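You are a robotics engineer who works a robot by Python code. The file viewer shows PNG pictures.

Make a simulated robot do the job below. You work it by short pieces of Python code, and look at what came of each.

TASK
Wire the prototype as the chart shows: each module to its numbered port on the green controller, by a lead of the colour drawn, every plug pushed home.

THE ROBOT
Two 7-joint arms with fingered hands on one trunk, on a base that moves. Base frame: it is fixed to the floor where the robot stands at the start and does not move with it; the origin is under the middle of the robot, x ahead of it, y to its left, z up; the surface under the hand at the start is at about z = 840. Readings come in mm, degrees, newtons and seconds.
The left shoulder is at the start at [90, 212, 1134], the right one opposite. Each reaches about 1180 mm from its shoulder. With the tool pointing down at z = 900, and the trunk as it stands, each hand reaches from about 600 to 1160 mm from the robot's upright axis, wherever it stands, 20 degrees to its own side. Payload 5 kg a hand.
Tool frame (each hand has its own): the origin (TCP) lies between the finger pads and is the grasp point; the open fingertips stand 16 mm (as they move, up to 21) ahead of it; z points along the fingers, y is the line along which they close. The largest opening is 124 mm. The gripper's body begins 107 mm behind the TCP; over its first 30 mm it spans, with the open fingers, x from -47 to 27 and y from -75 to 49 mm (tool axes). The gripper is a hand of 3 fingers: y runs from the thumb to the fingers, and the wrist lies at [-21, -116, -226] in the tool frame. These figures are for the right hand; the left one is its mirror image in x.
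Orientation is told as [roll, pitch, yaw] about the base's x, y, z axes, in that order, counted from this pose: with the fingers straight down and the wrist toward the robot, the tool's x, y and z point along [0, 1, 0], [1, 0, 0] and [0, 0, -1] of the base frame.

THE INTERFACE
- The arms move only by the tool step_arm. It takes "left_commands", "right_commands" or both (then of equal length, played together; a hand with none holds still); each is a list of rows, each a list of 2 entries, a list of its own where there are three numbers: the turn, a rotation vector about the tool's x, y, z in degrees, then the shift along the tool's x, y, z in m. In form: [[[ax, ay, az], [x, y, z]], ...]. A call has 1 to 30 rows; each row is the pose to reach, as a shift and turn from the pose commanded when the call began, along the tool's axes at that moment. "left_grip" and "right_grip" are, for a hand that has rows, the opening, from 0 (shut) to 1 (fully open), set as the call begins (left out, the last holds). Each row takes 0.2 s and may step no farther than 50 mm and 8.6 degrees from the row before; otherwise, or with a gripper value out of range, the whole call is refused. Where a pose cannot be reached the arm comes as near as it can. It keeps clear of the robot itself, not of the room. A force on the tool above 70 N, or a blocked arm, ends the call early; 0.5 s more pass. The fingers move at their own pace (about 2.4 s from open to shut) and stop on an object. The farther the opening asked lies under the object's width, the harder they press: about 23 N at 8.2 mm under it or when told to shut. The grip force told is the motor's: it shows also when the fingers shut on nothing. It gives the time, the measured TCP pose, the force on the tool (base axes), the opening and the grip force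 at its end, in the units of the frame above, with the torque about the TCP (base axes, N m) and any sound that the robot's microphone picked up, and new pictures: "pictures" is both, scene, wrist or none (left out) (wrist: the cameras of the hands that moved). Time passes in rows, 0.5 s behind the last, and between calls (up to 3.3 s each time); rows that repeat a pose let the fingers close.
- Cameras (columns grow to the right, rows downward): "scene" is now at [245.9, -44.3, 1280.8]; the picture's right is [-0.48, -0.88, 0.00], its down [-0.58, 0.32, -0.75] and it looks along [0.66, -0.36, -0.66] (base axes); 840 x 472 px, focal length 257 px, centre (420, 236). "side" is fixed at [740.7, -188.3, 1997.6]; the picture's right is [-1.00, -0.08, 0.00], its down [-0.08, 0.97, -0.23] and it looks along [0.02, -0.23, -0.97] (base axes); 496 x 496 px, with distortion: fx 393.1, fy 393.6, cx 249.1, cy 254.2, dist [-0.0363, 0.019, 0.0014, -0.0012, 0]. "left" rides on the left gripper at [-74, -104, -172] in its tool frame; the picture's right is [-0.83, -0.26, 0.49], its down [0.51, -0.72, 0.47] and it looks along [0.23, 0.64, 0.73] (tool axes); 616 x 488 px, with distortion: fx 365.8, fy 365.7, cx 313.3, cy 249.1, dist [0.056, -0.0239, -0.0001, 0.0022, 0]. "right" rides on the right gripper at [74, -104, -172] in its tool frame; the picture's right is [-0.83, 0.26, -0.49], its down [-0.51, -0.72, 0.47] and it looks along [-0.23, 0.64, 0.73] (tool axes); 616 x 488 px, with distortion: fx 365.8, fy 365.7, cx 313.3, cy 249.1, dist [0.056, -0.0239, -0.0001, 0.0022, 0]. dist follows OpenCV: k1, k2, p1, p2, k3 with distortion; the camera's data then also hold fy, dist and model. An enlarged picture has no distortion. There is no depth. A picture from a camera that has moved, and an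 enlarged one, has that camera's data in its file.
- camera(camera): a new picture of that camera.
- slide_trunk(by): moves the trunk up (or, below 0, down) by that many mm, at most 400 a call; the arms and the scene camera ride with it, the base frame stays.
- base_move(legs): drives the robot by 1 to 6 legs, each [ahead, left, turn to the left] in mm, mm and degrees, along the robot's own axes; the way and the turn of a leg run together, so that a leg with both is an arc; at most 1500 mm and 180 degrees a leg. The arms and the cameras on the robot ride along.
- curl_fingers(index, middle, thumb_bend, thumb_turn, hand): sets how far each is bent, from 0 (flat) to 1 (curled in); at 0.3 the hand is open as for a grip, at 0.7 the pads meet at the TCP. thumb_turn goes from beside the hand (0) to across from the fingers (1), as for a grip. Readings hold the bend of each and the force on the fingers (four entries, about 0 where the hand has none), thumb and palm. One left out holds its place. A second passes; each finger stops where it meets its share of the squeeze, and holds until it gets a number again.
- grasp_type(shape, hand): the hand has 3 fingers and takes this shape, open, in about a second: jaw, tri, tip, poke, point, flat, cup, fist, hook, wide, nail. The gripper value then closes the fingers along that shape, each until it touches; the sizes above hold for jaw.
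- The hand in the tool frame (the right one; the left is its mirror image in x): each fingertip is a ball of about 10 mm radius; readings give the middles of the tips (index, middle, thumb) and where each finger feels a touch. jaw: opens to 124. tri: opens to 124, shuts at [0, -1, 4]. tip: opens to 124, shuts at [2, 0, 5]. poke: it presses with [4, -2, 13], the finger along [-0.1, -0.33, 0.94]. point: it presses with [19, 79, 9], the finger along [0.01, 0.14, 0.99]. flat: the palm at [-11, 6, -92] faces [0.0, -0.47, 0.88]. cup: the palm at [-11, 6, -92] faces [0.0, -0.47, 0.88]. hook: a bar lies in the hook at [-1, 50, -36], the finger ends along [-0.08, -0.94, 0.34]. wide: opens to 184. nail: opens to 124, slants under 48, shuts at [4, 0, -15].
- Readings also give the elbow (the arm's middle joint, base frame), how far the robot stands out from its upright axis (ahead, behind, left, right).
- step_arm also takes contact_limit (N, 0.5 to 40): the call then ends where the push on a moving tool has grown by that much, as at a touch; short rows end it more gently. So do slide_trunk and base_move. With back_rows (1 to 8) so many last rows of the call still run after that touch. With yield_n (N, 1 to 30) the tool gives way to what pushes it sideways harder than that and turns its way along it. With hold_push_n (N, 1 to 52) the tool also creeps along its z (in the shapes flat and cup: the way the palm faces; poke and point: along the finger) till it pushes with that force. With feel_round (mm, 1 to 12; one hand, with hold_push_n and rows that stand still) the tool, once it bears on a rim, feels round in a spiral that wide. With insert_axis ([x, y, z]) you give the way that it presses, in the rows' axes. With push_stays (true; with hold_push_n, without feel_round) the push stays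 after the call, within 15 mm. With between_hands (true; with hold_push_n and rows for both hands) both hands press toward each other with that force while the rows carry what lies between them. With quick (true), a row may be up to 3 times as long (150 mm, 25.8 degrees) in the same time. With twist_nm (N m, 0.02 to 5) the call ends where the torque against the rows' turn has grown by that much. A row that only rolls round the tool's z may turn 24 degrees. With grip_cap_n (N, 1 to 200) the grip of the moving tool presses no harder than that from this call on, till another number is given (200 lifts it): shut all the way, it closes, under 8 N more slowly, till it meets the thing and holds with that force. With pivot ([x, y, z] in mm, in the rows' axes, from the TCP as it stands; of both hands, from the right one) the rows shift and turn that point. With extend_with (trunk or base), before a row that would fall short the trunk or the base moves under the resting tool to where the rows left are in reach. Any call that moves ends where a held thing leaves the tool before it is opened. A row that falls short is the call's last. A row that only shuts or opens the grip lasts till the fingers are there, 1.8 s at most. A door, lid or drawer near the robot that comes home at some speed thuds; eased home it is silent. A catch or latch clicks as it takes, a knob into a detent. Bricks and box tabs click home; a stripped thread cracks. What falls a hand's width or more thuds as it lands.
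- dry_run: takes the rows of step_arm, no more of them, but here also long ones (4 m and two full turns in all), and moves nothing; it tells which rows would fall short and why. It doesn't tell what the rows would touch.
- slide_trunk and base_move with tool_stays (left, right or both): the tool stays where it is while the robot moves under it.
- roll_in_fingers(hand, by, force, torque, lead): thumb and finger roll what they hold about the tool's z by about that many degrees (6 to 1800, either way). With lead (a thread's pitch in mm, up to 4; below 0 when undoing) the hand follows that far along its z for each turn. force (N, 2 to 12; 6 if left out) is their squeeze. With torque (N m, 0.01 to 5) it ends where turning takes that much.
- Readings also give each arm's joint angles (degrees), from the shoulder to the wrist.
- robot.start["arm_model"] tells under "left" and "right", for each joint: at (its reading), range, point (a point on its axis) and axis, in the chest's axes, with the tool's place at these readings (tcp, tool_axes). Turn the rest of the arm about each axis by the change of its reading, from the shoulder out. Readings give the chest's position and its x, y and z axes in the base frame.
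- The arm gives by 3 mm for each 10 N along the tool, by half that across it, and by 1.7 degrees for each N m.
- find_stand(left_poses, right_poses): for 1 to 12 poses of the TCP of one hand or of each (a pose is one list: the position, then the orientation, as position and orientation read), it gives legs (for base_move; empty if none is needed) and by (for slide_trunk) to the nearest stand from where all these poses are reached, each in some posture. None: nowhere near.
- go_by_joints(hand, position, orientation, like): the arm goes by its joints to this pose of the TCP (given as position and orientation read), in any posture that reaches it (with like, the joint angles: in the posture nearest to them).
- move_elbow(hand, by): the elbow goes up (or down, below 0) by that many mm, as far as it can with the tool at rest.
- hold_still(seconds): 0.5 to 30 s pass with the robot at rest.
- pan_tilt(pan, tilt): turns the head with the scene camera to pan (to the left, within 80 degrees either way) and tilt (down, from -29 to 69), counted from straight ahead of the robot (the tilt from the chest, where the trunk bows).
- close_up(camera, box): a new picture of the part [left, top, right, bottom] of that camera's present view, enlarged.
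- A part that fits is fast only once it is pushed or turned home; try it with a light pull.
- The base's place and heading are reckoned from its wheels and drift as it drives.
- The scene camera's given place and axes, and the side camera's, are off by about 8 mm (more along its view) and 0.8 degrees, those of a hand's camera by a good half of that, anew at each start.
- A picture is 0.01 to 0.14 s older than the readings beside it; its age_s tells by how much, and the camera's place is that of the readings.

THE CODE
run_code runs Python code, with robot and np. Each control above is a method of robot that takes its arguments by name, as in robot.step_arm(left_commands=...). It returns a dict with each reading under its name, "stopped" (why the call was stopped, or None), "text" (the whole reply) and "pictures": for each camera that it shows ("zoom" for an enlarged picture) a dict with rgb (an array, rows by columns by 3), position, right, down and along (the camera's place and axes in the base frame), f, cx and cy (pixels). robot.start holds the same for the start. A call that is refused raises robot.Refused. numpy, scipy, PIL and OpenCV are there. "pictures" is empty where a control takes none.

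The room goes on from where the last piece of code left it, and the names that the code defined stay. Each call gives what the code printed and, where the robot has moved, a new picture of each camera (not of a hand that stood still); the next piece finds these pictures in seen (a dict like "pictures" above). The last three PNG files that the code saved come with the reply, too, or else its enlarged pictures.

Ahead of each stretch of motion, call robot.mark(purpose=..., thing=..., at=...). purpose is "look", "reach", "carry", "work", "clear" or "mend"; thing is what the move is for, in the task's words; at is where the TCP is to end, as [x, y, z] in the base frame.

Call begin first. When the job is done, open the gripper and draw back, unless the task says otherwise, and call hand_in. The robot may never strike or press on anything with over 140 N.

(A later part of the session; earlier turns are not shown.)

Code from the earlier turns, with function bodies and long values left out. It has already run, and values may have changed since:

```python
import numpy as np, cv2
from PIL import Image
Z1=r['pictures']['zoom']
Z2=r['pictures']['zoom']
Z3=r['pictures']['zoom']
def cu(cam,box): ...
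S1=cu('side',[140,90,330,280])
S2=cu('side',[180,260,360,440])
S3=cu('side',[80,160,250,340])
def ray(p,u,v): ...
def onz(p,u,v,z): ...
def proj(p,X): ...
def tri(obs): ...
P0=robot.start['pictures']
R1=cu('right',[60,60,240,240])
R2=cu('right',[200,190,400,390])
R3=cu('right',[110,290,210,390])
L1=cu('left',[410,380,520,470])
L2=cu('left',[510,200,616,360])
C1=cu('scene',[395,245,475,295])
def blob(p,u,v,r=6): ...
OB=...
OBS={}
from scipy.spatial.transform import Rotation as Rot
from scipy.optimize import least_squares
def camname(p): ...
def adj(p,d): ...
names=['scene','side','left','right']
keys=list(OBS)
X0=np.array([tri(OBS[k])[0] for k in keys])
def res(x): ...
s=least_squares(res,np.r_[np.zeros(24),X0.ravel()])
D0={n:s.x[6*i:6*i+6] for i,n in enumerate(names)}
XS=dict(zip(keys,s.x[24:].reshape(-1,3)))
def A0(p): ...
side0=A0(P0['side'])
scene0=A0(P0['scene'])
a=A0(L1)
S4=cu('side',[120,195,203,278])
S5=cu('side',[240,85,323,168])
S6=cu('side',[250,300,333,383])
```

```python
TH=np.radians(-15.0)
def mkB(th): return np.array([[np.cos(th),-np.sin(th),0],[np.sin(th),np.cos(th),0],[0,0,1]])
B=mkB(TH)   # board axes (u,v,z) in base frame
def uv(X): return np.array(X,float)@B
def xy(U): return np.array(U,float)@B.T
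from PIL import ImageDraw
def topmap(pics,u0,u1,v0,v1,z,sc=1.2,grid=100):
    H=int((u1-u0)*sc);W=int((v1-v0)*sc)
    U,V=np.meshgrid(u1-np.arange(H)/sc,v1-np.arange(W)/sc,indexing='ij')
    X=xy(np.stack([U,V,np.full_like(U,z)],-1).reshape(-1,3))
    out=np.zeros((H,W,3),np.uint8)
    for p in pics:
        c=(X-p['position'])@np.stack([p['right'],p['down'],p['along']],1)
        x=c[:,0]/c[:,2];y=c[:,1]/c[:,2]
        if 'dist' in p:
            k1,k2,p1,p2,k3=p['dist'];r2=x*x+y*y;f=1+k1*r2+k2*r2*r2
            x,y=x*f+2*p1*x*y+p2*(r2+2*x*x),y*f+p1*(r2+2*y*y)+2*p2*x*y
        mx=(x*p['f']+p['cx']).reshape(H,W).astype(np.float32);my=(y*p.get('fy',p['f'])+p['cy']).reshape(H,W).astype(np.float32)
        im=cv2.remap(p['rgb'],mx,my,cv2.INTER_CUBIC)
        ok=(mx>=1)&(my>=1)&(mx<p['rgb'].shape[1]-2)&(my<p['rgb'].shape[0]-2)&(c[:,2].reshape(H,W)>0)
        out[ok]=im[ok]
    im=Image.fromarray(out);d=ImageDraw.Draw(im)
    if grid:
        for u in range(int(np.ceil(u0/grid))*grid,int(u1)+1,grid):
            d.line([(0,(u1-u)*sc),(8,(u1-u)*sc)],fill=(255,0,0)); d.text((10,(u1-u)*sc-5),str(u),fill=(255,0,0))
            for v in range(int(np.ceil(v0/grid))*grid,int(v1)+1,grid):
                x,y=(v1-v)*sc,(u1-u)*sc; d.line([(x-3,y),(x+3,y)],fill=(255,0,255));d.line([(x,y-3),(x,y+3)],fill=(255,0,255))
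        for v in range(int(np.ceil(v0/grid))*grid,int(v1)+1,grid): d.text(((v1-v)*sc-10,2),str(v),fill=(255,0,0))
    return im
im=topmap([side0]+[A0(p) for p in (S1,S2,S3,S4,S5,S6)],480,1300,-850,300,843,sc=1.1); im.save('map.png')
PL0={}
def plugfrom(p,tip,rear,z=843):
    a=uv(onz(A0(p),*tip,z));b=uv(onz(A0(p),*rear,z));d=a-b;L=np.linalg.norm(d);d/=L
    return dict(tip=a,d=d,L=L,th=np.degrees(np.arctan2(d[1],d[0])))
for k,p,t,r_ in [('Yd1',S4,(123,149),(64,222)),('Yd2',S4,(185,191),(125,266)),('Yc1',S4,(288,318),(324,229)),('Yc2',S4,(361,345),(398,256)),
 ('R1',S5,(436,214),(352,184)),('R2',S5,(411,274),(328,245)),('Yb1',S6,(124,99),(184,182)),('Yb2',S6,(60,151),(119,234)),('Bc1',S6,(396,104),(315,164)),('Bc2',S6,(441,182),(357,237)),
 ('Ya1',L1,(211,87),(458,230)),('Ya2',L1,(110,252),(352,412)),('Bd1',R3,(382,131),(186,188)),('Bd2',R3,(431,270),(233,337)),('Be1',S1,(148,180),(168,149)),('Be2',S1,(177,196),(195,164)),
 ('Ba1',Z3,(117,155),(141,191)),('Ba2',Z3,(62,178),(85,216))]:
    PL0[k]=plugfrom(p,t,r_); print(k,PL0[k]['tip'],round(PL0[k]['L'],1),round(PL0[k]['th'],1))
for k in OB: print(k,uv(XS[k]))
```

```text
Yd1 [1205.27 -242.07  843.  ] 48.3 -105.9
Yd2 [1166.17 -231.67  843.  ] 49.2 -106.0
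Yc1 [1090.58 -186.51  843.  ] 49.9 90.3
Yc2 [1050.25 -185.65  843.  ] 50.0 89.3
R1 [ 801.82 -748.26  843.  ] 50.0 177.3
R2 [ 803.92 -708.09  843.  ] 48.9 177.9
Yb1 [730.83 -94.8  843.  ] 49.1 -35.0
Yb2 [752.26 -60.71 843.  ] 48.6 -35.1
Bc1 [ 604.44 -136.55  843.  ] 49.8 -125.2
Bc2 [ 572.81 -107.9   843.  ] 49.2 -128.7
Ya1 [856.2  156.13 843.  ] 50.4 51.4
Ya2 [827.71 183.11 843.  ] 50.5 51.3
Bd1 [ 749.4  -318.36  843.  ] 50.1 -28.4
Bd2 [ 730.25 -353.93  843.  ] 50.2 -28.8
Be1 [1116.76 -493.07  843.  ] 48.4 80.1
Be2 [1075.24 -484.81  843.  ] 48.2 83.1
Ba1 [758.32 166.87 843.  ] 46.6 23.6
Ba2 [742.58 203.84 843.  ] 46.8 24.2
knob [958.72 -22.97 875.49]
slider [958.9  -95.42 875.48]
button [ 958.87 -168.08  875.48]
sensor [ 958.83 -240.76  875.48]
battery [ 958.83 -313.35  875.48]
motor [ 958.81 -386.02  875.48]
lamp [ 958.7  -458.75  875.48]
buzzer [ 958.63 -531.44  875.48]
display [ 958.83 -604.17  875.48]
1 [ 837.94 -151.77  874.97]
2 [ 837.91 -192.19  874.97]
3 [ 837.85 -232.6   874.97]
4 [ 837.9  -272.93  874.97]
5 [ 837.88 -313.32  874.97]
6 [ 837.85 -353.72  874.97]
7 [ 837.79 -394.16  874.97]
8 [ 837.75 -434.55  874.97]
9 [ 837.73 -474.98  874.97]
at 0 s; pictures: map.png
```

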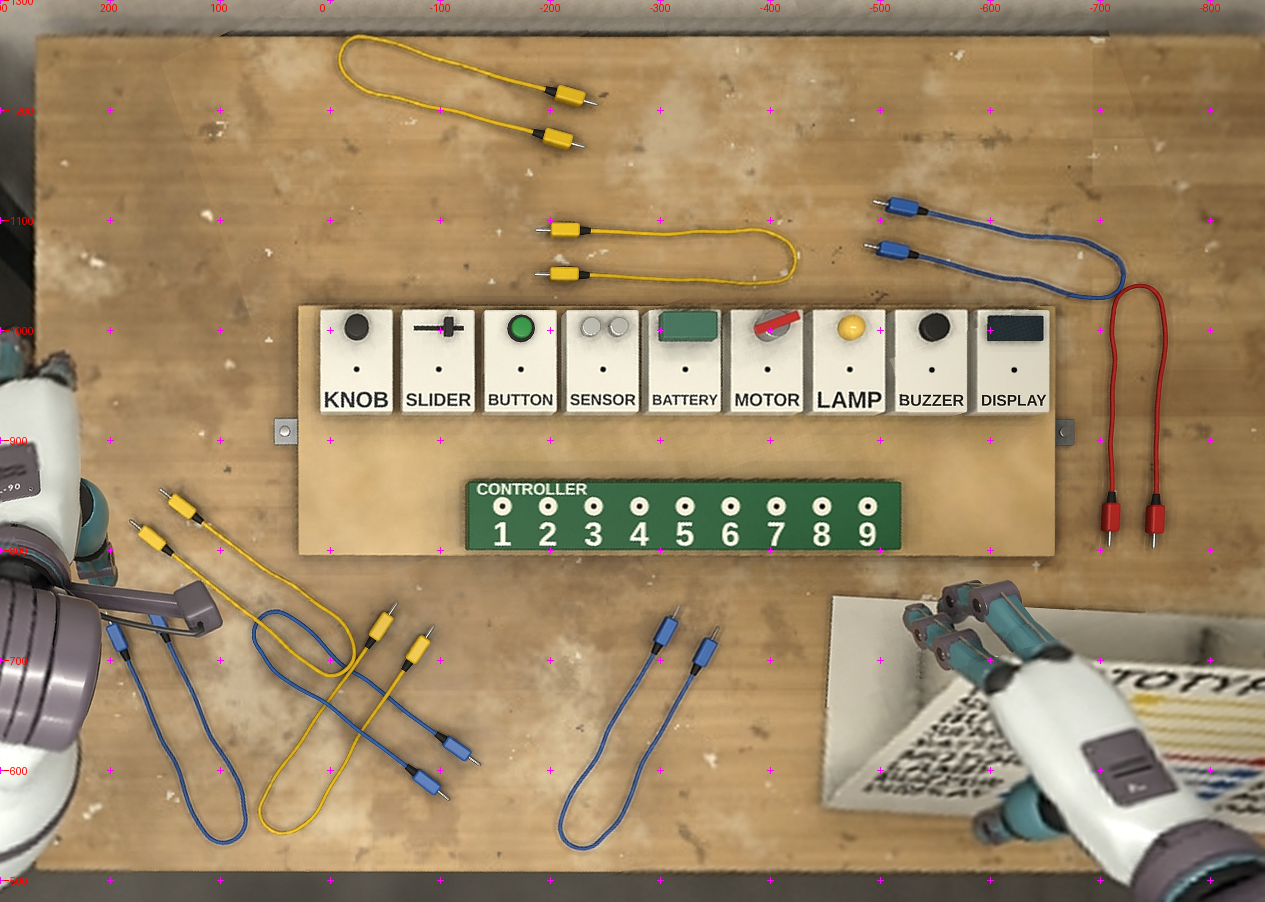

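```python
AM=robot.start['arm_model']
R0=np.array([[0,1,0],[1,0,0],[0,0,-1.]]).T   # columns: tool x,y,z
def ori2R(o): return Rot.from_euler('xyz',o,degrees=True).as_matrix()@R0
def R2ori(R): return Rot.from_matrix(R@R0.T).as_euler('xyz',degrees=True)
def rod(a,t):
    K=np.array([[0,-a[2],a[1]],[a[2],0,-a[0]],[-a[1],a[0],0]]);return np.eye(3)+np.sin(t)*K+(1-np.cos(t))*K@K
class Arm:
    def __init__(s,h):
        m=AM[h];s.h=h;s.at=np.radians(m['at']);s.lim=np.radians(m['range']);s.pt=np.array(m['point']);s.ax=np.array(m['axis']);s.ax/=np.linalg.norm(s.ax,axis=1)[:,None]
        s.tcp=np.array(m['tcp']);s.Rt=np.array(m['tool_axes']).T
    def fk(s,q):
        R=np.eye(3);t=np.zeros(3);P=[];A=[]
        for i in range(7):
            P.append(R@s.pt[i]+t);A.append(R@s.ax[i])
            Ri=rod(s.ax[i],q[i]-s.at[i]);t=R@(s.pt[i]-Ri@s.pt[i])+t;R=R@Ri
        return R@s.tcp+t,R@s.Rt,np.array(P),np.array(A)
    def ik(s,p,Rd,q0,it=60,mid=0.0):
        q=q0.copy()
        for k in range(it):
            x,R,P,A=s.fk(q)
            e=np.r_[(p-x)/300,Rot.from_matrix(Rd@R.T).as_rotvec()]
            if np.linalg.norm(e)<2e-3 and (mid==0 or k>12): return q,True
            J=np.r_[np.cross(A,x-P).T/300,A.T]
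            n=np.linalg.norm(e)
            if n>0.5:e=e*0.5/n
            w=np.ones(7)
            for rep in range(2):
                Jw=J*w;Ji=Jw.T@np.linalg.inv(Jw@Jw.T+1e-3*np.eye(6));dq=w*(Ji@e)
                if mid:
                    c=s.lim.mean(1);hw=(s.lim[:,1]-s.lim[:,0])/2;g=-mid*((q-c)/hw)**3
                    dq=dq+w*((np.eye(7)-Ji@Jw)@g)*(k<it-10)
                bad=((q+dq)<s.lim[:,0])|((q+dq)>s.lim[:,1])
                if not bad.any():break
                w=np.where(bad,0,w)
            q=np.clip(q+dq,s.lim[:,0],s.lim[:,1])
        return q,np.linalg.norm(e)<5e-3
ARM={h:Arm(h) for h in('left','right')}
def toolR(psi,tilt):
    # board frame; psi: yaw of tool y from u; tilt>0: tool z leans toward tool +x
    return Rot.from_euler('z',psi,degrees=True).as_matrix()@R0@Rot.from_euler('y',tilt,degrees=True).as_matrix()
def chart_d(X):
    X=np.atleast_2d(X);a=np.array([562,0,838.]);d=np.array([138,0,272.]);L=np.linalg.norm(d);d=d/L
    t=np.clip((X-a)@d,0,L);c=a+t[:,None]*d;c[:,1]=np.clip(X[:,1],-880,-443)
    d1=np.linalg.norm(X-c,axis=1)
    # struts behind the panel
    out=d1
    for v in(-520,-800):
        for f in np.linspace(0,1,8):
            out=np.minimum(out,np.linalg.norm(X-np.array([750-f*100,v,840+f*170]),axis=1))
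    return out
def hand_spheres(h,p,R):
    m=1 if h=='right' else -1
    L=[((74*m,-104,-172),24),((40*m,-100,-185),12),((-21*m,-116,-226),58),((-14*m,-70,-170),38),((-10*m,-35,-135),36),((-8*m,0,-112),34),((-6*m,30,-95),28),((0,-45,-75),24),((-4*m,45,-55),20),((-16*m,50,-45),18),((0,-35,-35),14)]
    return np.array([p+R@np.array(c,float) for c,r in L]),np.array([r for c,r in L],float)
def arm_spheres(h,q,Cp,CR):
    x,R,P,A=ARM[h].fk(q);P=P@CR.T+Cp
    S=[];r=[]
    for f in np.linspace(0,1,7): S.append(P[1]+(P[3]-P[1])*f);r.append(70)
    for f,rr in[(.2,55),(.4,55),(.6,60),(.8,74),(1,58)]: S.append(P[3]+(P[5]-P[3])*f);r.append(rr)
    return np.array(S),np.array(r,float),P
def clearance(S,r):
    ch=(chart_d(S)-r).min()
    ont=(S[:,0]>505-r)&(S[:,1]<1500)
    brd=(S[:,0]>795-r*.7)&(S[:,0]<1025+r*.7)&(S[:,1]<30+r*.7)&(S[:,1]>-660-r*.7)
    tb=np.where(ont,S[:,2]-r-np.where(brd,895,838),999).min()
    wl=(1290-S[:,0]-r).min()
    return ch,tb,wl
def chest_for(u,v,head,dz=0,bow=33.8):
    Rz=Rot.from_euler('z',head,degrees=True).as_matrix()
    return np.array([u,v,0])+Rz@np.array([70,2,1145.6+dz]),Rz@Rot.from_euler('y',bow,degrees=True).as_matrix()
rng=np.random.default_rng(0)
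SEED={'left':[np.radians(x) for x in([80,30,0,70,0,-60,0],[60,60,40,80,60,-60,0],[90,10,-30,60,-60,-60,60],[70,40,20,70,-90,40,90],[70,40,20,70,90,40,-90],[70,70,70,70,-60,-60,-60])]}
SEED['right']=SEED['left']
def solve(h,p,R,Cp,CR,seeds=None):
    out=[]
    for q0 in (seeds or SEED[h]):
        q,ok=ARM[h].ik(CR.T@(p-Cp),CR.T@R,q0,it=45,mid=0.15)
        if ok:
            mg=np.degrees(np.minimum(q-ARM[h].lim[:,0],ARM[h].lim[:,1]-q).min())
            S,r,P=arm_spheres(h,q,Cp,CR);S2_,r2=hand_spheres(h,p,R)
            out.append((mg,q,clearance(np.r_[S,S2_],np.r_[r,r2]),P[3]))
    out.sort(key=lambda o:-min(o[0],o[2][0]/2))
    return out
import time
# check the model on the start readings
for h in ARM:
    x,R,P,A=ARM[h].fk(np.radians(robot.start[h+'_joint angles']));CR=np.array(robot.start['chest axes']).T;Cp=np.array(robot.start['chest position'])
    print(CR@x+Cp,robot.start[h+'_position'],CR@P[3]+Cp,robot.start[h+'_elbow'])
def wrap(a): return (a+180)%360-180
def survey(u,v,head,dz,al=45,bow=33.8):
    Cp,CR=chest_for(u,v,head,dz,bow)
    for k in ['Ya1','Yb1','Bc1','Ba1','Bd1','Yc1','Yd1','Be1','R1']:
        c=PL0[k]['tip']-26*PL0[k]['d'];line=k+': '
        for h in ARM:
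            for s_ in(1,-1):
                psi=wrap(PL0[k]['th']-90*s_);o=solve(h,c,toolR(psi,s_*al),Cp,CR)
                line+=f"| {h[0]}{s_:+d} psi{psi:5.0f} "+(f"m{o[0][0]:3.0f} ch{o[0][2][0]:4.0f} tb{o[0][2][1]:3.0f} " if o else "      --         ")
        print(line)
t=time.time();survey(100,-150,0,0);print(time.time()-t)
survey(100,-150,0,200)
```

```text
[ 858.25  -49.07 1129.43] [858.8, -46.7, 1128.7] [ 555.17  194.24 1020.2 ] [555.3, 196.1, 1020.9]
[ 545.21 -572.71 1163.14] [544.5, -571.4, 1161.4] [ 119.55 -689.02 1086.2 ] [121.8, -689.6, 1087.3]
Ya1: | l+1 psi  -39 m 19 ch 480 tb 16 | l-1 psi  141 m  3 ch 301 tb-147 | r+1 psi  -39 m 12 ch 176 tb-163 | r-1 psi  141 m 18 ch  87 tb -7 
Yb1: | l+1 psi -125 m 19 ch 323 tb 16 | l-1 psi   55 m  3 ch 298 tb  8 | r+1 psi -125       --         | r-1 psi   55 m 13 ch 103 tb-51 
Bc1: | l+1 psi  145 m  4 ch 322 tb -7 | l-1 psi  -35 m 15 ch 327 tb  3 | r+1 psi  145 m  5 ch -62 tb  8 | r-1 psi  -35       --         
Ba1: | l+1 psi  -66 m  8 ch 524 tb 16 | l-1 psi  114 m 11 ch 348 tb-34 | r+1 psi  -66 m  1 ch 262 tb -6 | r-1 psi  114 m 25 ch  35 tb-121 
Bd1: | l+1 psi -118 m 24 ch 117 tb-114 | l-1 psi   62 m 11 ch  61 tb  8 | r+1 psi -118 m  4 ch 120 tb-26 | r-1 psi   62 m  3 ch  54 tb -4 
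Yc1: | l+1 psi    0 m  8 ch 192 tb -7 | l-1 psi -180       --         | r+1 psi    0 m  4 ch 135 tb-22 | r-1 psi -180       --         
Yd1: | l+1 psi  164       --         | l-1 psi  -16       --         | r+1 psi  164       --         | r-1 psi  -16       --         
Be1: | l+1 psi  -10       --         | l-1 psi  170       --         | r+1 psi  -10 m 19 ch   3 tb  8 | r-1 psi  170       --         
R1: | l+1 psi   87       --         | l-1 psi  -93       --         | r+1 psi   87       --         | r-1 psi  -93 m  1 ch  -3 tb -7 
1.836456060409546
Ya1: | l+1 psi  -39 m 31 ch 480 tb 16 | l-1 psi  141 m  8 ch 311 tb  0 | r+1 psi  -39 m  9 ch 261 tb  8 | r-1 psi  141 m 31 ch  62 tb -7 
Yb1: | l+1 psi -125 m 31 ch 323 tb 16 | l-1 psi   55 m 19 ch 298 tb  8 | r+1 psi -125       --         | r-1 psi   55 m 26 ch 248 tb 16 
Bc1: | l+1 psi  145 m  6 ch 322 tb -7 | l-1 psi  -35 m 30 ch 327 tb  8 | r+1 psi  145 m  5 ch  19 tb  8 | r-1 psi  -35       --         
Ba1: | l+1 psi  -66 m 22 ch 524 tb 16 | l-1 psi  114 m 16 ch 361 tb  8 | r+1 psi  -66 m  3 ch 331 tb  8 | r-1 psi  114 m 34 ch  58 tb 16 
Bd1: | l+1 psi -118 m 36 ch 117 tb 16 | l-1 psi   62 m 11 ch  61 tb  8 | r+1 psi -118 m  8 ch 120 tb  8 | r-1 psi   62 m 17 ch  84 tb 16 
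Yc1: | l+1 psi    0       --         | l-1 psi -180       --         | r+1 psi    0 m 11 ch  80 tb  8 | r-1 psi -180       --         
Yd1: | l+1 psi  164       --         | l-1 psi  -16       --         | r+1 psi  164       --         | r-1 psi  -16       --         
Be1: | l+1 psi  -10       --         | l-1 psi  170       --         | r+1 psi  -10 m 26 ch -18 tb  8 | r-1 psi  170       --         
R1: | l+1 psi   87       --         | l-1 psi  -93       --         | r+1 psi   87       --         | r-1 psi  -93 m  8 ch  32 tb -7
at 0 s; pictures: none, as the robot has not moved
```

```python
F4=cu('side',[296,296,496,496])
F5=cu('scene',[200,280,700,472])
def pose6(p,R): return list(xy(p))+list(R2ori(B@R))
def pick_pose(k,s_,al):
    c=PL0[k]['tip']-26*PL0[k]['d'];psi=wrap(PL0[k]['th']-90*s_);return c,toolR(psi,s_*al)
for h,k,s_ in [('left','Yd1',-1),('right','Yd1',-1),('left','R1',-1),('right','Be1',1),('left','Be1',1)]:
    c,R=pick_pose(k,s_,45)
    r=robot.find_stand(**{h+'_poses':[[float(x) for x in pose6(c,R)]]});print(h,k,r['text'])
```

```text
left Yd1 legs: [[375.0, -225.0, 0.0]]
by: 0.0
right Yd1 legs: [[300.0, -75.0, 0.0]]
by: 0.0
left R1 legs: [[300.0, -525.0, 0.0]]
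by: 0.0
right Be1 legs: [[150.0, -150.0, 0.0]]
by: -100.0
left Be1 legs: [[225.0, -525.0, 0.0]]
by: 0.0
at 0 s; pictures: scene, side, 020_zoom.png, 021_zoom.png
```

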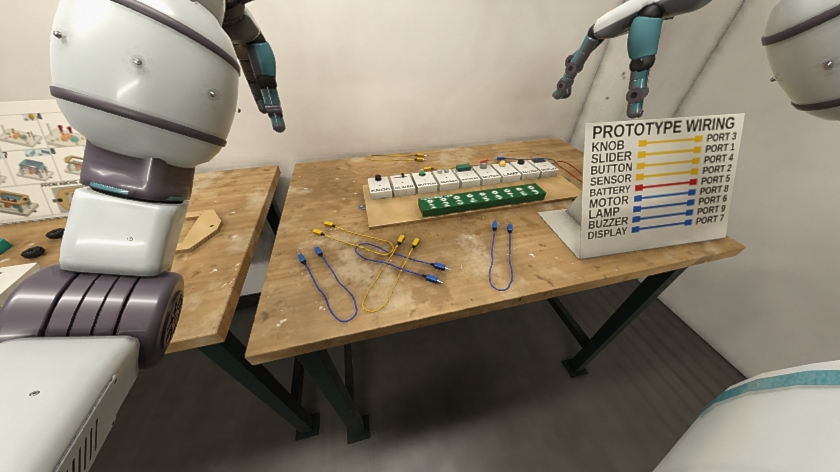

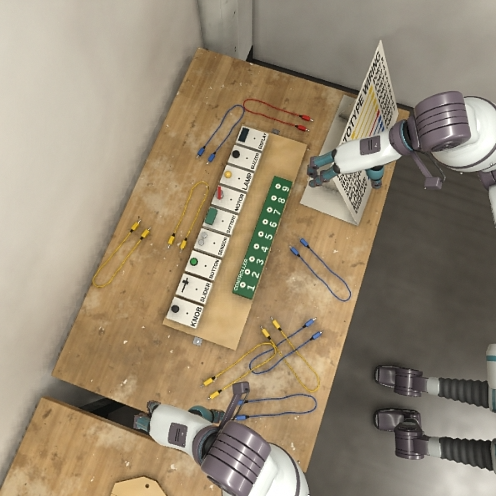

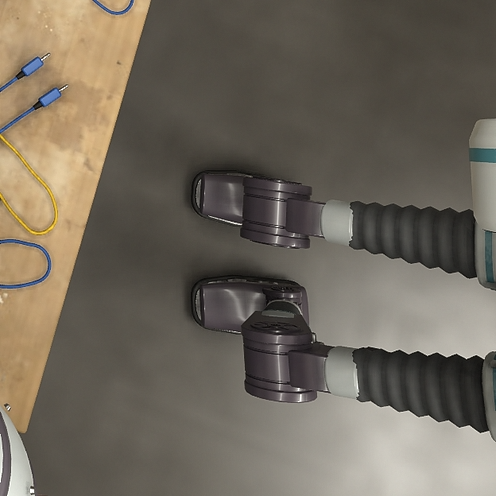

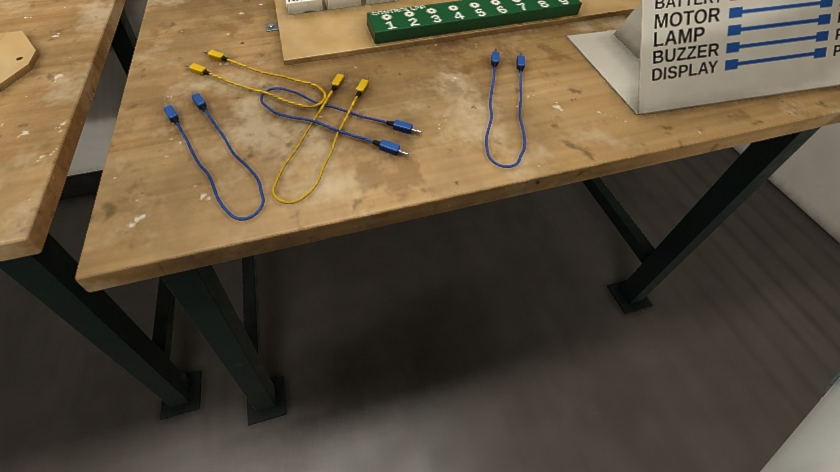

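```python
def chest_for(u,v,head,dz=0,bow=None):
    f=1-dz/238
    Rz=Rot.from_euler('z',head,degrees=True).as_matrix()
    return np.array([u,v,0])+Rz@np.array([70*f,2,1145.6+dz]),Rz@Rot.from_euler('y',33.8*f,degrees=True).as_matrix()
for st in [(150,-100,0,200),(250,-100,0,200),(350,-200,0,200),(350,-350,0,200),(330,-200,0,120)]:
    print(st);survey(*st)
def isurvey(st,keys,al=45):
    Cp,CR=chest_for(*st)
    for k in keys:
        c=uv(XS[k])+[0,0,15]
        for h in ARM:
            for s_ in(1,-1):
                line=f'{k!s:8}{h[0]}{s_:+d} '
                for psi in range(-120,121,30):
                    o=solve(h,c,toolR(psi,-s_*(90-al)),Cp,CR)
                    line+=(f"|{psi:4d} m{o[0][0]:3.0f} c{min(o[0][2][0],99):4.0f}" if o else f"|{psi:4d}    --    ")
                print(line)
isurvey((250,-150,0,200),['knob',3,'battery',9,'display'])
```

```text
1 psi  -39 m 16 ch 247 tb  8 | r-1 psi  141 m 29 ch  77 tb -7 
Yb1: | l+1 psi -125 m 20 ch 323 tb 16 | l-1 psi   55 m 15 ch 298 tb  8 | r+1 psi -125 m  0 ch 335 tb  8 | r-1 psi   55 m 15 ch 195 tb 16 
Bc1: | l+1 psi  145 m  7 ch 322 tb -7 | l-1 psi  -35 m 20 ch 327 tb  8 | r+1 psi  145       --         | r-1 psi  -35 m  4 ch 172 tb 16 
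Ba1: | l+1 psi  -66 m 11 ch 524 tb 16 | l-1 psi  114 m 17 ch 366 tb  8 | r+1 psi  -66 m  7 ch 346 tb  8 | r-1 psi  114 m 32 ch  36 tb 16 
Bd1: | l+1 psi -118 m 29 ch 117 tb 16 | l-1 psi   62 m 13 ch  61 tb  8 | r+1 psi -118 m 13 ch 120 tb  8 | r-1 psi   62 m  9 ch  73 tb 16 
Yc1: | l+1 psi    0 m  2 ch 189 tb -7 | l-1 psi -180       --         | r+1 psi    0 m  9 ch 127 tb  8 | r-1 psi -180       --         
Yd1: | l+1 psi  164       --         | l-1 psi  -16       --         | r+1 psi  164       --         | r-1 psi  -16       --         
Be1: | l+1 psi  -10       --         | l-1 psi  170       --         | r+1 psi  -10 m 23 ch  31 tb  8 | r-1 psi  170       --         
R1: | l+1 psi   87       --         | l-1 psi  -93       --         | r+1 psi   87       --         | r-1 psi  -93 m 21 ch  22 tb -7 
(350, -200, 0, 200)
Ya1: | l+1 psi  -39 m 11 ch 480 tb 16 | l-1 psi  141 m  9 ch 300 tb  0 | r+1 psi  -39 m 11 ch 165 tb  8 | r-1 psi  141 m 22 ch 119 tb -7 
Yb1: | l+1 psi -125 m 11 ch 323 tb 16 | l-1 psi   55 m  4 ch 298 tb  8 | r+1 psi -125       --         | r-1 psi   55 m 17 ch 245 tb 16 
Bc1: | l+1 psi  145 m  9 ch 322 tb -7 | l-1 psi  -35 m 12 ch 327 tb  8 | r+1 psi  145       --         | r-1 psi  -35       --         
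Ba1: | l+1 psi  -66 m  9 ch 524 tb 16 | l-1 psi  114 m 11 ch 361 tb  8 | r+1 psi  -66 m  3 ch 231 tb  8 | r-1 psi  114 m 12 ch 208 tb 16 
Bd1: | l+1 psi -118 m 13 ch 117 tb 16 | l-1 psi   62 m 22 ch  61 tb  8 | r+1 psi -118 m 11 ch 120 tb  8 | r-1 psi   62 m  2 ch  40 tb 16 
Yc1: | l+1 psi    0 m 17 ch 202 tb -7 | l-1 psi -180       --         | r+1 psi    0 m 12 ch  52 tb -7 | r-1 psi -180 m  6 ch 137 tb 16 
Yd1: | l+1 psi  164       --         | l-1 psi  -16 m 32 ch 434 tb  8 | r+1 psi  164       --         | r-1 psi  -16 m  8 ch  85 tb 16 
Be1: | l+1 psi  -10       --         | l-1 psi  170       --         | r+1 psi  -10 m  7 ch 103 tb  8 | r-1 psi  170 m  2 ch  28 tb 16 
R1: | l+1 psi   87       --         | l-1 psi  -93       --         | r+1 psi   87 m  2 ch  92 tb  8 | r-1 psi  -93 m 12 ch  88 tb -7 
(350, -350, 0, 200)
Ya1: | l+1 psi  -39 m 19 ch 430 tb 16 | l-1 psi  141 m 17 ch 234 tb -2 | r+1 psi  -39 m  1 ch  52 tb  8 | r-1 psi  141 m  9 ch 113 tb -7 
Yb1: | l+1 psi -125 m 19 ch 323 tb 16 | l-1 psi   55 m  4 ch 298 tb  8 | r+1 psi -125       --         | r-1 psi   55 m 20 ch  47 tb-36 
Bc1: | l+1 psi  145 m  3 ch 322 tb -7 | l-1 psi  -35 m 19 ch 327 tb  8 | r+1 psi  145 m 14 ch -61 tb  8 | r-1 psi  -35       --         
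Ba1: | l+1 psi  -66 m 21 ch 430 tb 16 | l-1 psi  114 m 13 ch 320 tb  8 | r+1 psi  -66       --         | r-1 psi  114 m  3 ch 104 tb 16 
Bd1: | l+1 psi -118 m 10 ch 117 tb 16 | l-1 psi   62 m 10 ch  61 tb  8 | r+1 psi -118 m  2 ch 120 tb  8 | r-1 psi   62 m 10 ch  54 tb 16 
Yc1: | l+1 psi    0 m 25 ch 185 tb -7 | l-1 psi -180       --         | r+1 psi    0 m 10 ch -31 tb -2 | r-1 psi -180 m  1 ch  74 tb 16 
Yd1: | l+1 psi  164       --         | l-1 psi  -16 m 40 ch 335 tb  8 | r+1 psi  164       --         | r-1 psi  -16       --         
Be1: | l+1 psi  -10 m  6 ch  54 tb -7 | l-1 psi  170       --         | r+1 psi  -10 m 31 ch -35 tb-13 | r-1 psi  170 m  8 ch 101 tb 16 
R1: | l+1 psi   87       --         | l-1 psi  -93 m  4 ch  59 tb  8 | r+1 psi   87 m  1 ch  92 tb  8 | r-1 psi  -93 m  1 ch -28 tb -7 
(330, -200, 0, 120)
Ya1: | l+1 psi  -39 m  3 ch 480 tb 16 | l-1 psi  141 m  7 ch 285 tb-56 | r+1 psi  -39 m  7 ch 167 tb-14 | r-1 psi  141 m 23 ch  87 tb -7 
Yb1: | l+1 psi -125 m  3 ch 323 tb 16 | l-1 psi   55       --         | r+1 psi -125       --         | r-1 psi   55 m 10 ch 277 tb 16 
Bc1: | l+1 psi  145 m  6 ch 322 tb -7 | l-1 psi  -35 m  3 ch 327 tb  8 | r+1 psi  145 m 15 ch -33 tb  8 | r-1 psi  -35       --         
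Ba1: | l+1 psi  -66       --         | l-1 psi  114 m  1 ch 354 tb  8 | r+1 psi  -66 m  1 ch 203 tb -1 | r-1 psi  114 m 10 ch 171 tb -6 
Bd1: | l+1 psi -118 m  5 ch 117 tb-41 | l-1 psi   62 m 14 ch  61 tb  8 | r+1 psi -118 m  7 ch 120 tb  8 | r-1 psi   62       --         
Yc1: | l+1 psi    0 m 14 ch 209 tb-27 | l-1 psi -180       --         | r+1 psi    0 m 15 ch  31 tb-87 | r-1 psi -180 m  4 ch 123 tb 16 
Yd1: | l+1 psi  164       --         | l-1 psi  -16 m 33 ch 437 tb-11 | r+1 psi  164       --         | r-1 psi  -16 m 14 ch  37 tb 16 
Be1: | l+1 psi  -10       --         | l-1 psi  170       --         | r+1 psi  -10 m  7 ch  60 tb  8 | r-1 psi  170 m  1 ch  49 tb 16 
R1: | l+1 psi   87       --         | l-1 psi  -93       --         | r+1 psi   87 m 11 ch  78 tb  8 | r-1 psi  -93 m 13 ch  88 tb -7 
knob    l+1 |-120    --    | -90 m  7 c  99| -60 m 32 c  99| -30 m 39 c  99|   0 m 42 c  99|  30 m 33 c  99|  60 m 25 c  99|  90 m 16 c  99| 120 m  6 c  99
knob    l-1 |-120 m 49 c  99| -90 m 36 c  99| -60 m 31 c  99| -30 m 36 c  99|   0 m 18 c  99|  30 m  8 c  99|  60 m  7 c  99|  90    --    | 120 m  0 c  99
knob    r+1 |-120    --    | -90    --    | -60    --    | -30    --    |   0 m  9 c  99|  30 m 21 c  69|  60 m 20 c  99|  90 m 26 c  64| 120 m 21 c  99
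knob    r-1 |-120    --    | -90 m  3 c  99| -60 m 13 c  99| -30 m 22 c  99|   0 m 28 c  55|  30 m 25 c  34|  60 m 24 c  23|  90    --    | 120    --    
3       l+1 |-120 m  7 c  99| -90 m 24 c  99| -60 m 33 c  99| -30 m 37 c  99|   0 m 28 c  99|  30 m 24 c  99|  60 m 17 c  99|  90 m  6 c  36| 120    --    
3       l-1 |-120 m 32 c  99| -90 m 25 c  99| -60 m 26 c  99| -30 m 22 c  85|   0 m  9 c  19|  30 m  8 c  64|  60 m  1 c  99|  90    --    | 120 m  1 c  99
3       r+1 |-120 m  1 c  66| -90    --    | -60    --    | -30 m  5 c  99|   0 m 12 c  99|  30 m 23 c  99|  60 m 17 c  98|  90 m 20 c   8| 120 m  0 c -15
3       r-1 |-120 m  4 c  99| -90 m 15 c  99| -60 m 18 c  99| -30 m 18 c  56|   0 m 27 c -42|  30 m  0 c -14|  60 m  1 c  99|  90 m  1 c  99| 120 m  5 c -41
battery l+1 |-120    --    | -90    --    | -60 m 25 c  99| -30 m 28 c  99|   0 m 26 c  99|  30 m 19 c  99|  60 m 10 c  82|  90 m  2 c  23| 120    --    
battery l-1 |-120 m 49 c  99| -90 m 46 c  99| -60 m 33 c  99| -30 m 17 c  57|   0 m  8 c  49|  30 m  0 c  92|  60    --    |  90    --    | 120    --    
battery r+1 |-120 m  0 c  99| -90    --    | -60 m  8 c  99| -30 m  9 c  94|   0 m 20 c  32|  30 m 33 c  47|  60 m 18 c  37|  90 m 37 c -33| 120 m  2 c  90
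battery r-1 |-120 m  8 c  99| -90 m 17 c  99| -60 m 27 c  54| -30 m 10 c   3|   0 m  1 c  13|  30 m 38 c -20|  60 m 10 c  99|  90 m  6 c -27| 120    --    
9       l+1 |-120    --    | -90 m  9 c  99| -60 m 18 c  99| -30 m 20 c  99|   0 m 18 c  39|  30 m  8 c   4|  60 m  0 c -29|  90    --    | 120    --    
9       l-1 |-120 m 32 c  60| -90 m 25 c  27| -60 m  6 c -38| -30 m  3 c -47|   0    --    |  30    --    |  60    --    |  90    --    | 120    --    
9       r+1 |-120 m  2 c  86| -90 m  2 c  99| -60 m  9 c  99| -30 m 18 c  77|   0 m 23 c  34|  30 m 17 c -21|  60 m  6 c -38|  90 m 28 c -44| 120 m  7 c  -2
9       r-1 |-120 m 15 c  45| -90 m 14 c  26| -60 m 13 c -29| -30 m  5 c -48|   0 m 10 c -37|  30 m  5 c  39|  60 m  1 c  84|  90 m  6 c -31| 120 m 10 c  99
display l+1 |-120    --    | -90    --    | -60    --    | -30 m  6 c  99|   0 m  6 c  64|  30 m  1 c -15|  60    --    |  90    --    | 120    --    
display l-1 |-120 m 14 c  99| -90 m 11 c  28| -60 m  0 c -14| -30    --    |   0    --    |  30    --    |  60    --    |  90    --    | 120    --    
display r+1 |-120    --    | -90 m 14 c  63| -60 m 18 c  42| -30 m 17 c  37|   0 m 28 c -28|  30 m 37 c -37|  60 m 41 c -48|  90 m 54 c -29| 120 m  6 c  89
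display r-1 |-120 m 17 c  30| -90 m  9 c -16| -60 m  4 c -22| -30 m 12 c  -0|   0 m 15 c  41|  30 m  7 c  43|  60    --    |  90    --    | 120    --
at 0 s; pictures: none, as the robot has not moved
```

```python
def best(h,c,R,Cp,CR):
    o=solve(h,c,R,Cp,CR,seeds=SEED[h][:4])
    return (o[0][0],o[0][2][0],o[0][2][1]) if o else (-9,0,0)
picks=[('Ya1',1),('Yb1',1),('Bc1',-1),('Ba1',1),('Bd1',1),('Yc1',1),('Yd1',-1),('Be1',1),('R1',-1)]
ins=[('knob',1,-30),('knob',-1,-90),(1,1,-40),(1,-1,-90),(9,1,-40),(9,-1,-110),('display',1,-40),('display',-1,-110)]
print(' '*22,[p[0] for p in picks],ins)
for dz in(150,235):
  for head in(0,-25):
    for u in(250,330):
      for v in(-250,-400,-500):
        Cp,CR=chest_for(u,v,head,dz)
        a=[best('left',*pick_pose(k,s_,42),Cp,CR) for k,s_ in picks]
        b=[best('left',uv(XS[k])+[0,0,15],toolR(psi,-s_*48),Cp,CR) for k,s_,psi in ins]
        print(f'{dz:4d}{head:4d}{u:4d}{v:5d} ',' '.join(f'{x[0]:3.0f}'+('c' if x[1]<30 and x[0]>0 else 't' if x[2]<-15 else ' ') for x in a),'|',' '.join(f'{x[0]:3.0f}'+('c' if x[1]<30 and x[0]>0 else ' ') for x in b))
```

```text
['Ya1', 'Yb1', 'Bc1', 'Ba1', 'Bd1', 'Yc1', 'Yd1', 'Be1', 'R1'] [('knob', 1, -30), ('knob', -1, -90), (1, 1, -40), (1, -1, -90), (9, 1, -40), (9, -1, -110), ('display', 1, -40), ('display', -1, -110)]
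 150   0 250 -250   17   17   14   13   16   22   29   -9   -9  |  34   32   33   14   30   31   16   28 
 150   0 250 -400   27   26   23   28   14   28   22   10    9  |  28   41   29   17   39   22   28   41 
 150   0 250 -500   36   35   30   40   17   32   -9   19c  22  |  22   49   26   23   35   20   35   34 
 150   0 330 -250    9    8    7    7    7   18   35    1   -9  |  34   21   31    5   31   22   20   31 
 150   0 330 -400   19   18   16   22    6   22t  44   13   14  |  29   30   30    9   30   13   31   35 
 150   0 330 -500   29   26   25   35    9   27t  44   21   25  |  24   39   27   15   29   10   37   29 
 150 -25 250 -250   10   10    8   10    5   18t  54   22   21  |  36   22   31    4   33   18   36   43 
 150 -25 250 -400   22   21   19   27    6   22t  50   23   30  |  28   33   29   10   29   11   43   31 
 150 -25 250 -500   33   21   20   39   10   27   45   23   28  |  22   43   23   18   29    9   41   27 
 150 -25 330 -250    3    3    3    7   -9   13t  53   17   22  |  34   13   21   -9   23   11   36   34 
 150 -25 330 -400   16   15   15   23   -9   18t  50   17t  32t |  26   24   27    3   18    2   38   21 
 150 -25 330 -500   27   26   24   34    4   23t  47   18t  30t |  20   34   20   11   19    1   35   16 
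 235   0 250 -250   28   28   26   24   26   18   -9   -9   -9  |  36   42   36   24   27   41   11   25 
 235   0 250 -400   37   36   34   37   25   31   -9    4c  -9  |  29   51   30   28   37   33   24   34 
 235   0 250 -500   46   45   30   47   28   38   -9   16c  15c |  25   60   26   33   39   30   31   31 
 235   0 330 -250   20   19   18   18   18   21   32   -9   -9  |  36   32   36   15   29   32   16   29 
 235   0 330 -400   29   28   27   32   17   31   33   10c  10  |  30   40   31   19   39   23   27   43 
 235   0 330 -500   38   28   24   41   20   36   14   20c  23  |  26   49   26   25   39   21   34   39 
 235 -25 250 -250   20   20   19   20   17   29   43   14c  -9  |  38   32   38   15   41   29   34   54 
 235 -25 250 -400   31   28   22   32   17   35   34   29   26  |  29   41   29   19   40   21   43   42 
 235 -25 250 -500   36   20   24   35   20   41   10   32c  24  |  26   45   23   26   40   20   46   37 
 235 -25 330 -250   14   13   14   16   10   24   55   17   17  |  37   23   31    7   34   21   34   44 
 235 -25 330 -400   25   23   24   26   10   32   56   25   35  |  27   32   26   12   29   13   43   32 
 235 -25 330 -500   32   21   21   32   14   37   51   25   33  |  24   40   20   20   29   11   46   27
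at 0 s; pictures: none, as the robot has not moved
```

```python
print('right wall foot',[uv(onz(scene0,*q,0)) for q in [(675,310),(700,335),(742,374)]])
print('right wall foot side',[uv(onz(side0,*q,0)) for q in [(420,135),(450,152),(495,175)]])
print('legs',[uv(onz(scene0,*q,0)) for q in [(358,428),(574,368),(307,427)]])
F6=cu('scene',[560,230,840,400])
F7=cu('side',[150,0,300,150])
```

```text
right wall foot [array([  696.36, -1593.98,     0.  ]), array([  545.24, -1576.75,     0.  ]), array([  347.6 , -1568.39,     0.  ])]
right wall foot side [array([  229.38, -1419.67,     0.  ]), array([   43.61, -1373.6 ,     0.  ]), array([ -226.26, -1321.62,     0.  ])]
legs [array([569.78, 202.3 ,   0.  ]), array([ 560.76, -815.96,    0.  ]), array([623.22, 404.77,   0.  ])]
at 0 s; pictures: 028_zoom.png, 029_zoom.png
```

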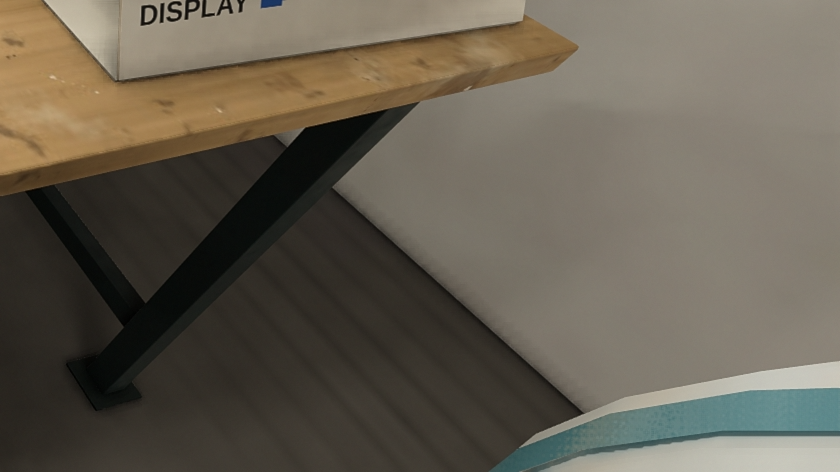

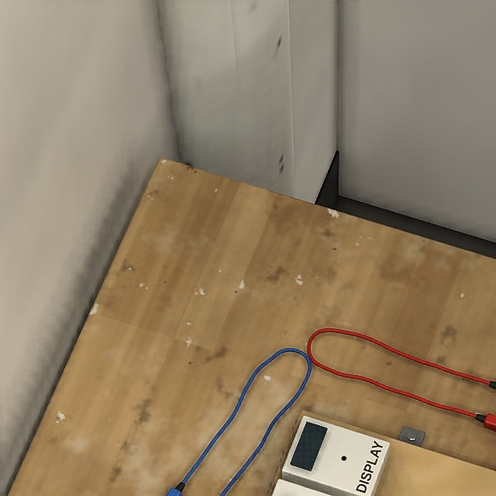

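```python
robot.mark(purpose='reach',thing='first yellow lead (stand up for the work)',at=[858.8,-46.7,1128.7])
r=robot.slide_trunk(by=220,tool_stays='left');print(r['text']);ST=r
```

```text
clock: 4.0
left_position: [858.6, -47.6, 1126.5]
left_orientation: [-0.1, 0.2, 0.0]
left_wrist_force: [-1.3, -0.1, 0.2]
left_ft_torque: [0.05, -0.03, 0.02]
left_gripper_width: 123.7
left_finger_force: 0.1
left_shape: jaw
left_bend: [0.3, 0.3, 0.3, 0.97]
left_finger forces: [0.0, 0.1, 0.1, 0.0, 0.0, 0.0]
left_fingertips: [[-7.9, 70.9, 4.6], [16.0, 71.7, 4.9], [-0.7, -72.2, 2.3]]
left_joint angles: [70.7, 4.5, -38.7, 77.8, 17.3, -93.1, 36.3]
left_elbow: [445.4, 228.1, 1142.4]
right_position: [547.3, -572.6, 1380.3]
right_orientation: [0.1, -0.1, -0.1]
right_wrist_force: [0.9, -0.3, 0.5]
right_ft_torque: [0.01, -0.02, -0.01]
right_gripper_width: 123.8
right_finger_force: 0.1
right_shape: jaw
right_bend: [0.3, 0.3, 0.3, 0.97]
right_finger forces: [0.0, 0.0, 0.0, 0.1, 0.1, 0.0]
right_fingertips: [[8.2, 71.1, 4.6], [-15.2, 71.5, 4.6], [-0.1, -73.0, 1.7]]
right_joint angles: [28.6, 95.4, 8.9, 106.0, 92.1, -78.3, 17.1]
right_elbow: [37.6, -685.9, 1417.4]
trunk travel left (down, up): [-545.0, 18.0]
robot x, y, heading: [2.9, -3.3, 0.1]
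stands out: [954.0, 260.0, 315.0, 764.0]
chest position: [0.5, -0.7, 1366.3]
chest axes: [[0.9808, 0.0001, -0.1949], [0.0, 1.0, 0.0003], [0.1949, -0.0003, 0.9808]]
head pan, tilt: [-28.8, 41.1]
at 4 s; pictures: scene, right, side
```

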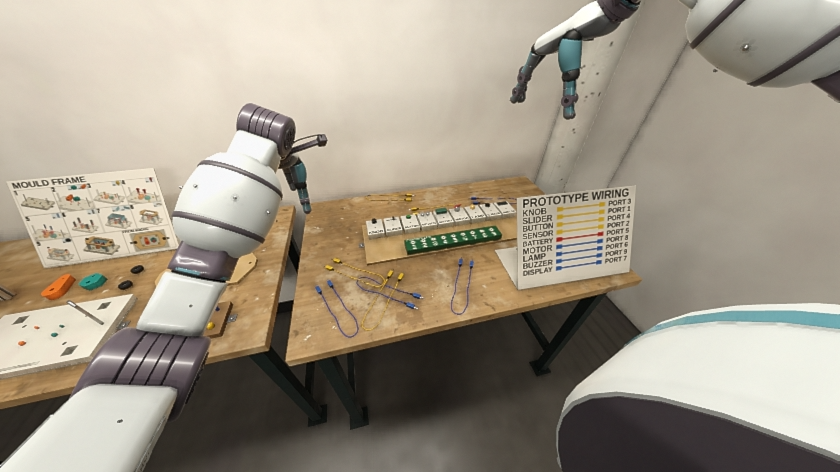

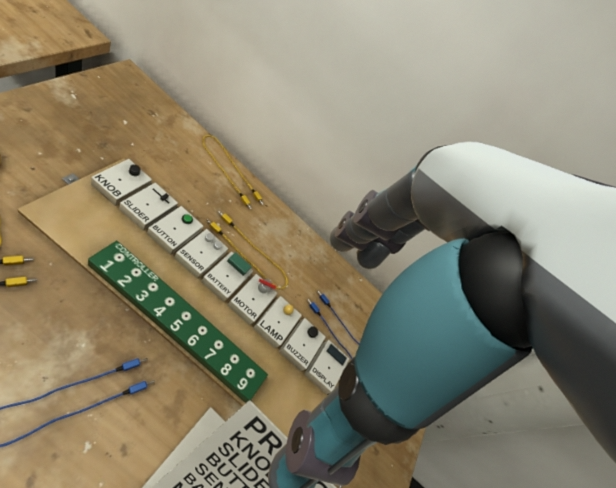

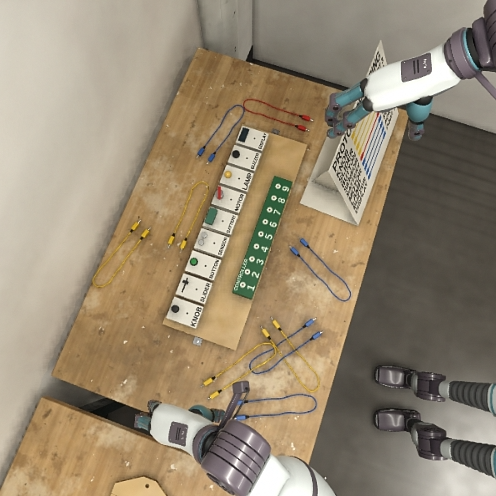

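```python
D=dict(D0)
def full(cam):
    p=robot.camera(camera=cam)['pictures'][cam]; return p
SIZE={'scene':(840,472),'side':(496,496),'left':(616,488),'right':(616,488)}
def zoom_at(cam,pf,X,z=6.0):
    # enlarged raw picture around base point X; pf: present full picture (raw)
    u,v=proj(adj(pf,D[cam]),X)[0];W,H=SIZE[cam];w,h=W/z,H/z
    l=float(np.clip(u-w/2,0,W-w));t=float(np.clip(v-h/2,0,H-h))
    p=cu(cam,[l,t,l+w,t+h]);p['cam']=cam;return p
def AD(p): return adj(p,D[p['cam']])
for p in (L1,L2):p['cam']='left'
for p in (R1,R2,R3):p['cam']='right'
for p in (S1,S2,S3,S4,S5,S6):p['cam']='side'
for p in (Z1,Z2,Z3,C1):p['cam']='scene'
def sockets_in(p,keys,XSx,rmm=4.5):
    out={};a=AD(p)
    for k in keys:
        u,v=proj(a,XSx[k])[0];H,W=p['rgb'].shape[:2]
        s=p['f']/np.dot(XSx[k]-a['position'],a['along']);r=max(3,int(round(rmm*s*0.9)))
        if u<3*r or v<3*r or u>W-3*r or v>H-3*r: continue
        # find the dark dot in a light ring near the prediction
        g=p['rgb'].astype(np.float32).mean(2)
        dog=cv2.GaussianBlur(g,(0,0),1.2*s)-cv2.GaussianBlur(g,(0,0),3.0*s)
        R_=int(round(3.2*s))+1;y0,x0=int(round(v))-R_,int(round(u))-R_
        sub=dog[y0:y0+2*R_+1,x0:x0+2*R_+1];iy,ix=np.unravel_index(sub.argmin(),sub.shape)
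        if sub.min()>-8: continue
        uu,vv=blob(p,x0+ix,y0+iy,r);out[k]=(uu,vv,uu-u,vv-v)
    return out
SK=list(OB)
NEW=[]
for cam,pts,z in [('scene',['slider','motor'],6),('right',['slider',2,'motor',8,'buzzer'],5),('side',['slider',2,'battery',8,'buzzer'],6)]:
    pf=full(cam)
    for k in pts:
        p=zoom_at(cam,pf,XS[k],z);o=sockets_in(p,SK,XS)
        print(cam,k,{a:(round(float(b[2]),1),round(float(b[3]),1)) for a,b in o.items()})
        NEW+=[(a,p,b[0],b[1]) for a,b in o.items()]
def chest_for(u,v,head,dz=220):
    Rz=Rot.from_euler('z',head,degrees=True).as_matrix()
    return np.array([u,v,0])+Rz@np.array([-2.4,2.5,1366.3]),Rz@Rot.from_euler('y',11.24,degrees=True).as_matrix()
for head in(-15,-25):
    for u in(240,290):
      for v in(-330,-390,-450):
        Cp,CR=chest_for(u,v,head)
        a=[best('left',*pick_pose(k,s_,42),Cp,CR) for k,s_ in picks]
        b=[best('left',uv(XS[k])+[0,0,15],toolR(psi,-s_*48),Cp,CR) for k,s_,psi in ins]
        print(f'{head:4d}{u:4d}{v:5d} ',' '.join(f'{x[0]:3.0f}'+('c' if x[1]<30 and x[0]>0 else 't' if x[2]<-15 else ' ') for x in a),'|',' '.join(f'{x[0]:3.0f}'+('c' if x[1]<30 and x[0]>0 else ' ') for x in b))
```

```text
scene slider {'knob': (-0.3, 0.8), 'slider': (-0.3, 1.1), 'button': (-0.5, 1.1), 'sensor': (-0.8, 1.2), 'battery': (-1.0, 1.3), 1: (-0.5, 0.7), 2: (-0.8, 0.8), 3: (-1.0, 0.8), 4: (-1.1, 0.9), 5: (-1.2, 1.0)}
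scene motor {'slider': (-0.3, 1.1), 'button': (-0.5, 1.2), 'sensor': (-0.8, 1.2), 'battery': (-0.9, 1.3), 'motor': (-1.1, 1.4), 'lamp': (-1.4, 1.4), 'buzzer': (-1.7, 1.5), 'display': (-1.8, 1.6), 1: (-0.5, 0.8), 2: (-0.8, 0.8), 3: (-1.0, 0.9), 4: (-1.1, 1.0), 5: (-1.2, 1.0), 6: (-1.3, 1.0), 7: (-1.6, 1.1), 8: (-1.7, 1.2), 9: (-1.9, 1.2)}
right slider {'knob': (6.9, 3.5), 'slider': (6.2, 3.8), 'button': (5.7, 3.5)}
right 2 {1: (6.9, 3.2), 2: (6.4, 3.0), 3: (6.1, 2.8), 4: (5.8, 2.9)}
right motor {'battery': (4.8, 3.0), 'motor': (4.4, 2.8), 'lamp': (4.0, 2.6), 6: (5.1, 2.6)}
right 8 {'lamp': (4.1, 2.3), 6: (5.2, 2.3), 7: (4.9, 2.1), 8: (4.6, 2.0), 9: (4.4, 1.9)}
right buzzer {'lamp': (4.0, 2.4), 'buzzer': (3.8, 2.2), 'display': (3.1, 2.5), 9: (4.3, 1.9)}
side slider {'knob': (-0.0, 0.5), 'slider': (0.5, 0.4), 'button': (0.5, 0.5)}
side 2 {'sensor': (0.2, 0.6), 1: (0.4, 0.4), 2: (0.4, 0.5), 3: (0.3, 0.5), 4: (0.6, 0.4)}
side battery {'sensor': (0.4, 0.7), 'battery': (0.5, 0.5), 'motor': (0.5, 0.5), 4: (0.7, 0.6)}
side 8 {'lamp': (0.1, 0.3), 5: (0.2, 0.3), 6: (0.2, 0.3), 7: (0.2, 0.4), 8: (0.1, 0.5), 9: (0.1, 0.5)}
side buzzer {'lamp': (0.0, 0.3), 'buzzer': (-0.1, 0.2), 'display': (0.3, 0.5), 9: (-0.1, 0.3)}
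 -15 240 -330   27   26   24   26   19   31   20   12c  -9  |  37   39   38   19   42   29   32   49 
 -15 240 -390   31   30   29   33   19   33   -9   19c  19c |  33   44   36   21   45   26   36   47 
 -15 240 -450   36   32   34   40   20   35   -9   25c  28c |  29   49   33   24   44   24   40   45 
 -15 290 -330   22   21   20   23   14   27   45   15   15  |  37   33   39   14   40   23   33   46 
 -15 290 -390   26   26   24   29   14   29   42   21   24  |  34   37   36   16   38   20   37   42 
 -15 290 -450   32   31   30   36   15   32   36   26   29  |  30   42   33   19   37   18   41   38 
 -25 240 -330   24   24   22   26   15   28   38   24   24c |  37   36   39   16   41   24   40   47 
 -25 240 -390   29   28   27   32   16   30   33   29   26  |  34   40   36   18   40   21   44   43 
 -25 240 -450   35   29   31   39   17   33   25   31c  31  |  30   46   32   22   39   20   48   39 
 -25 290 -330   20   19   19   23   10   25   55   24   26  |  37   30   38   11   35   18   40   41 
 -25 290 -390   25   24   23   29   11   27   52   27   33  |  34   34   35   14   33   16   44   36 
 -25 290 -450   31   27   28   34   13   30   46   27   32  |  30   40   31   17   33   14   48   33
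at 4 s; pictures: 044_zoom.png, 045_zoom.png, 046_zoom.png
```

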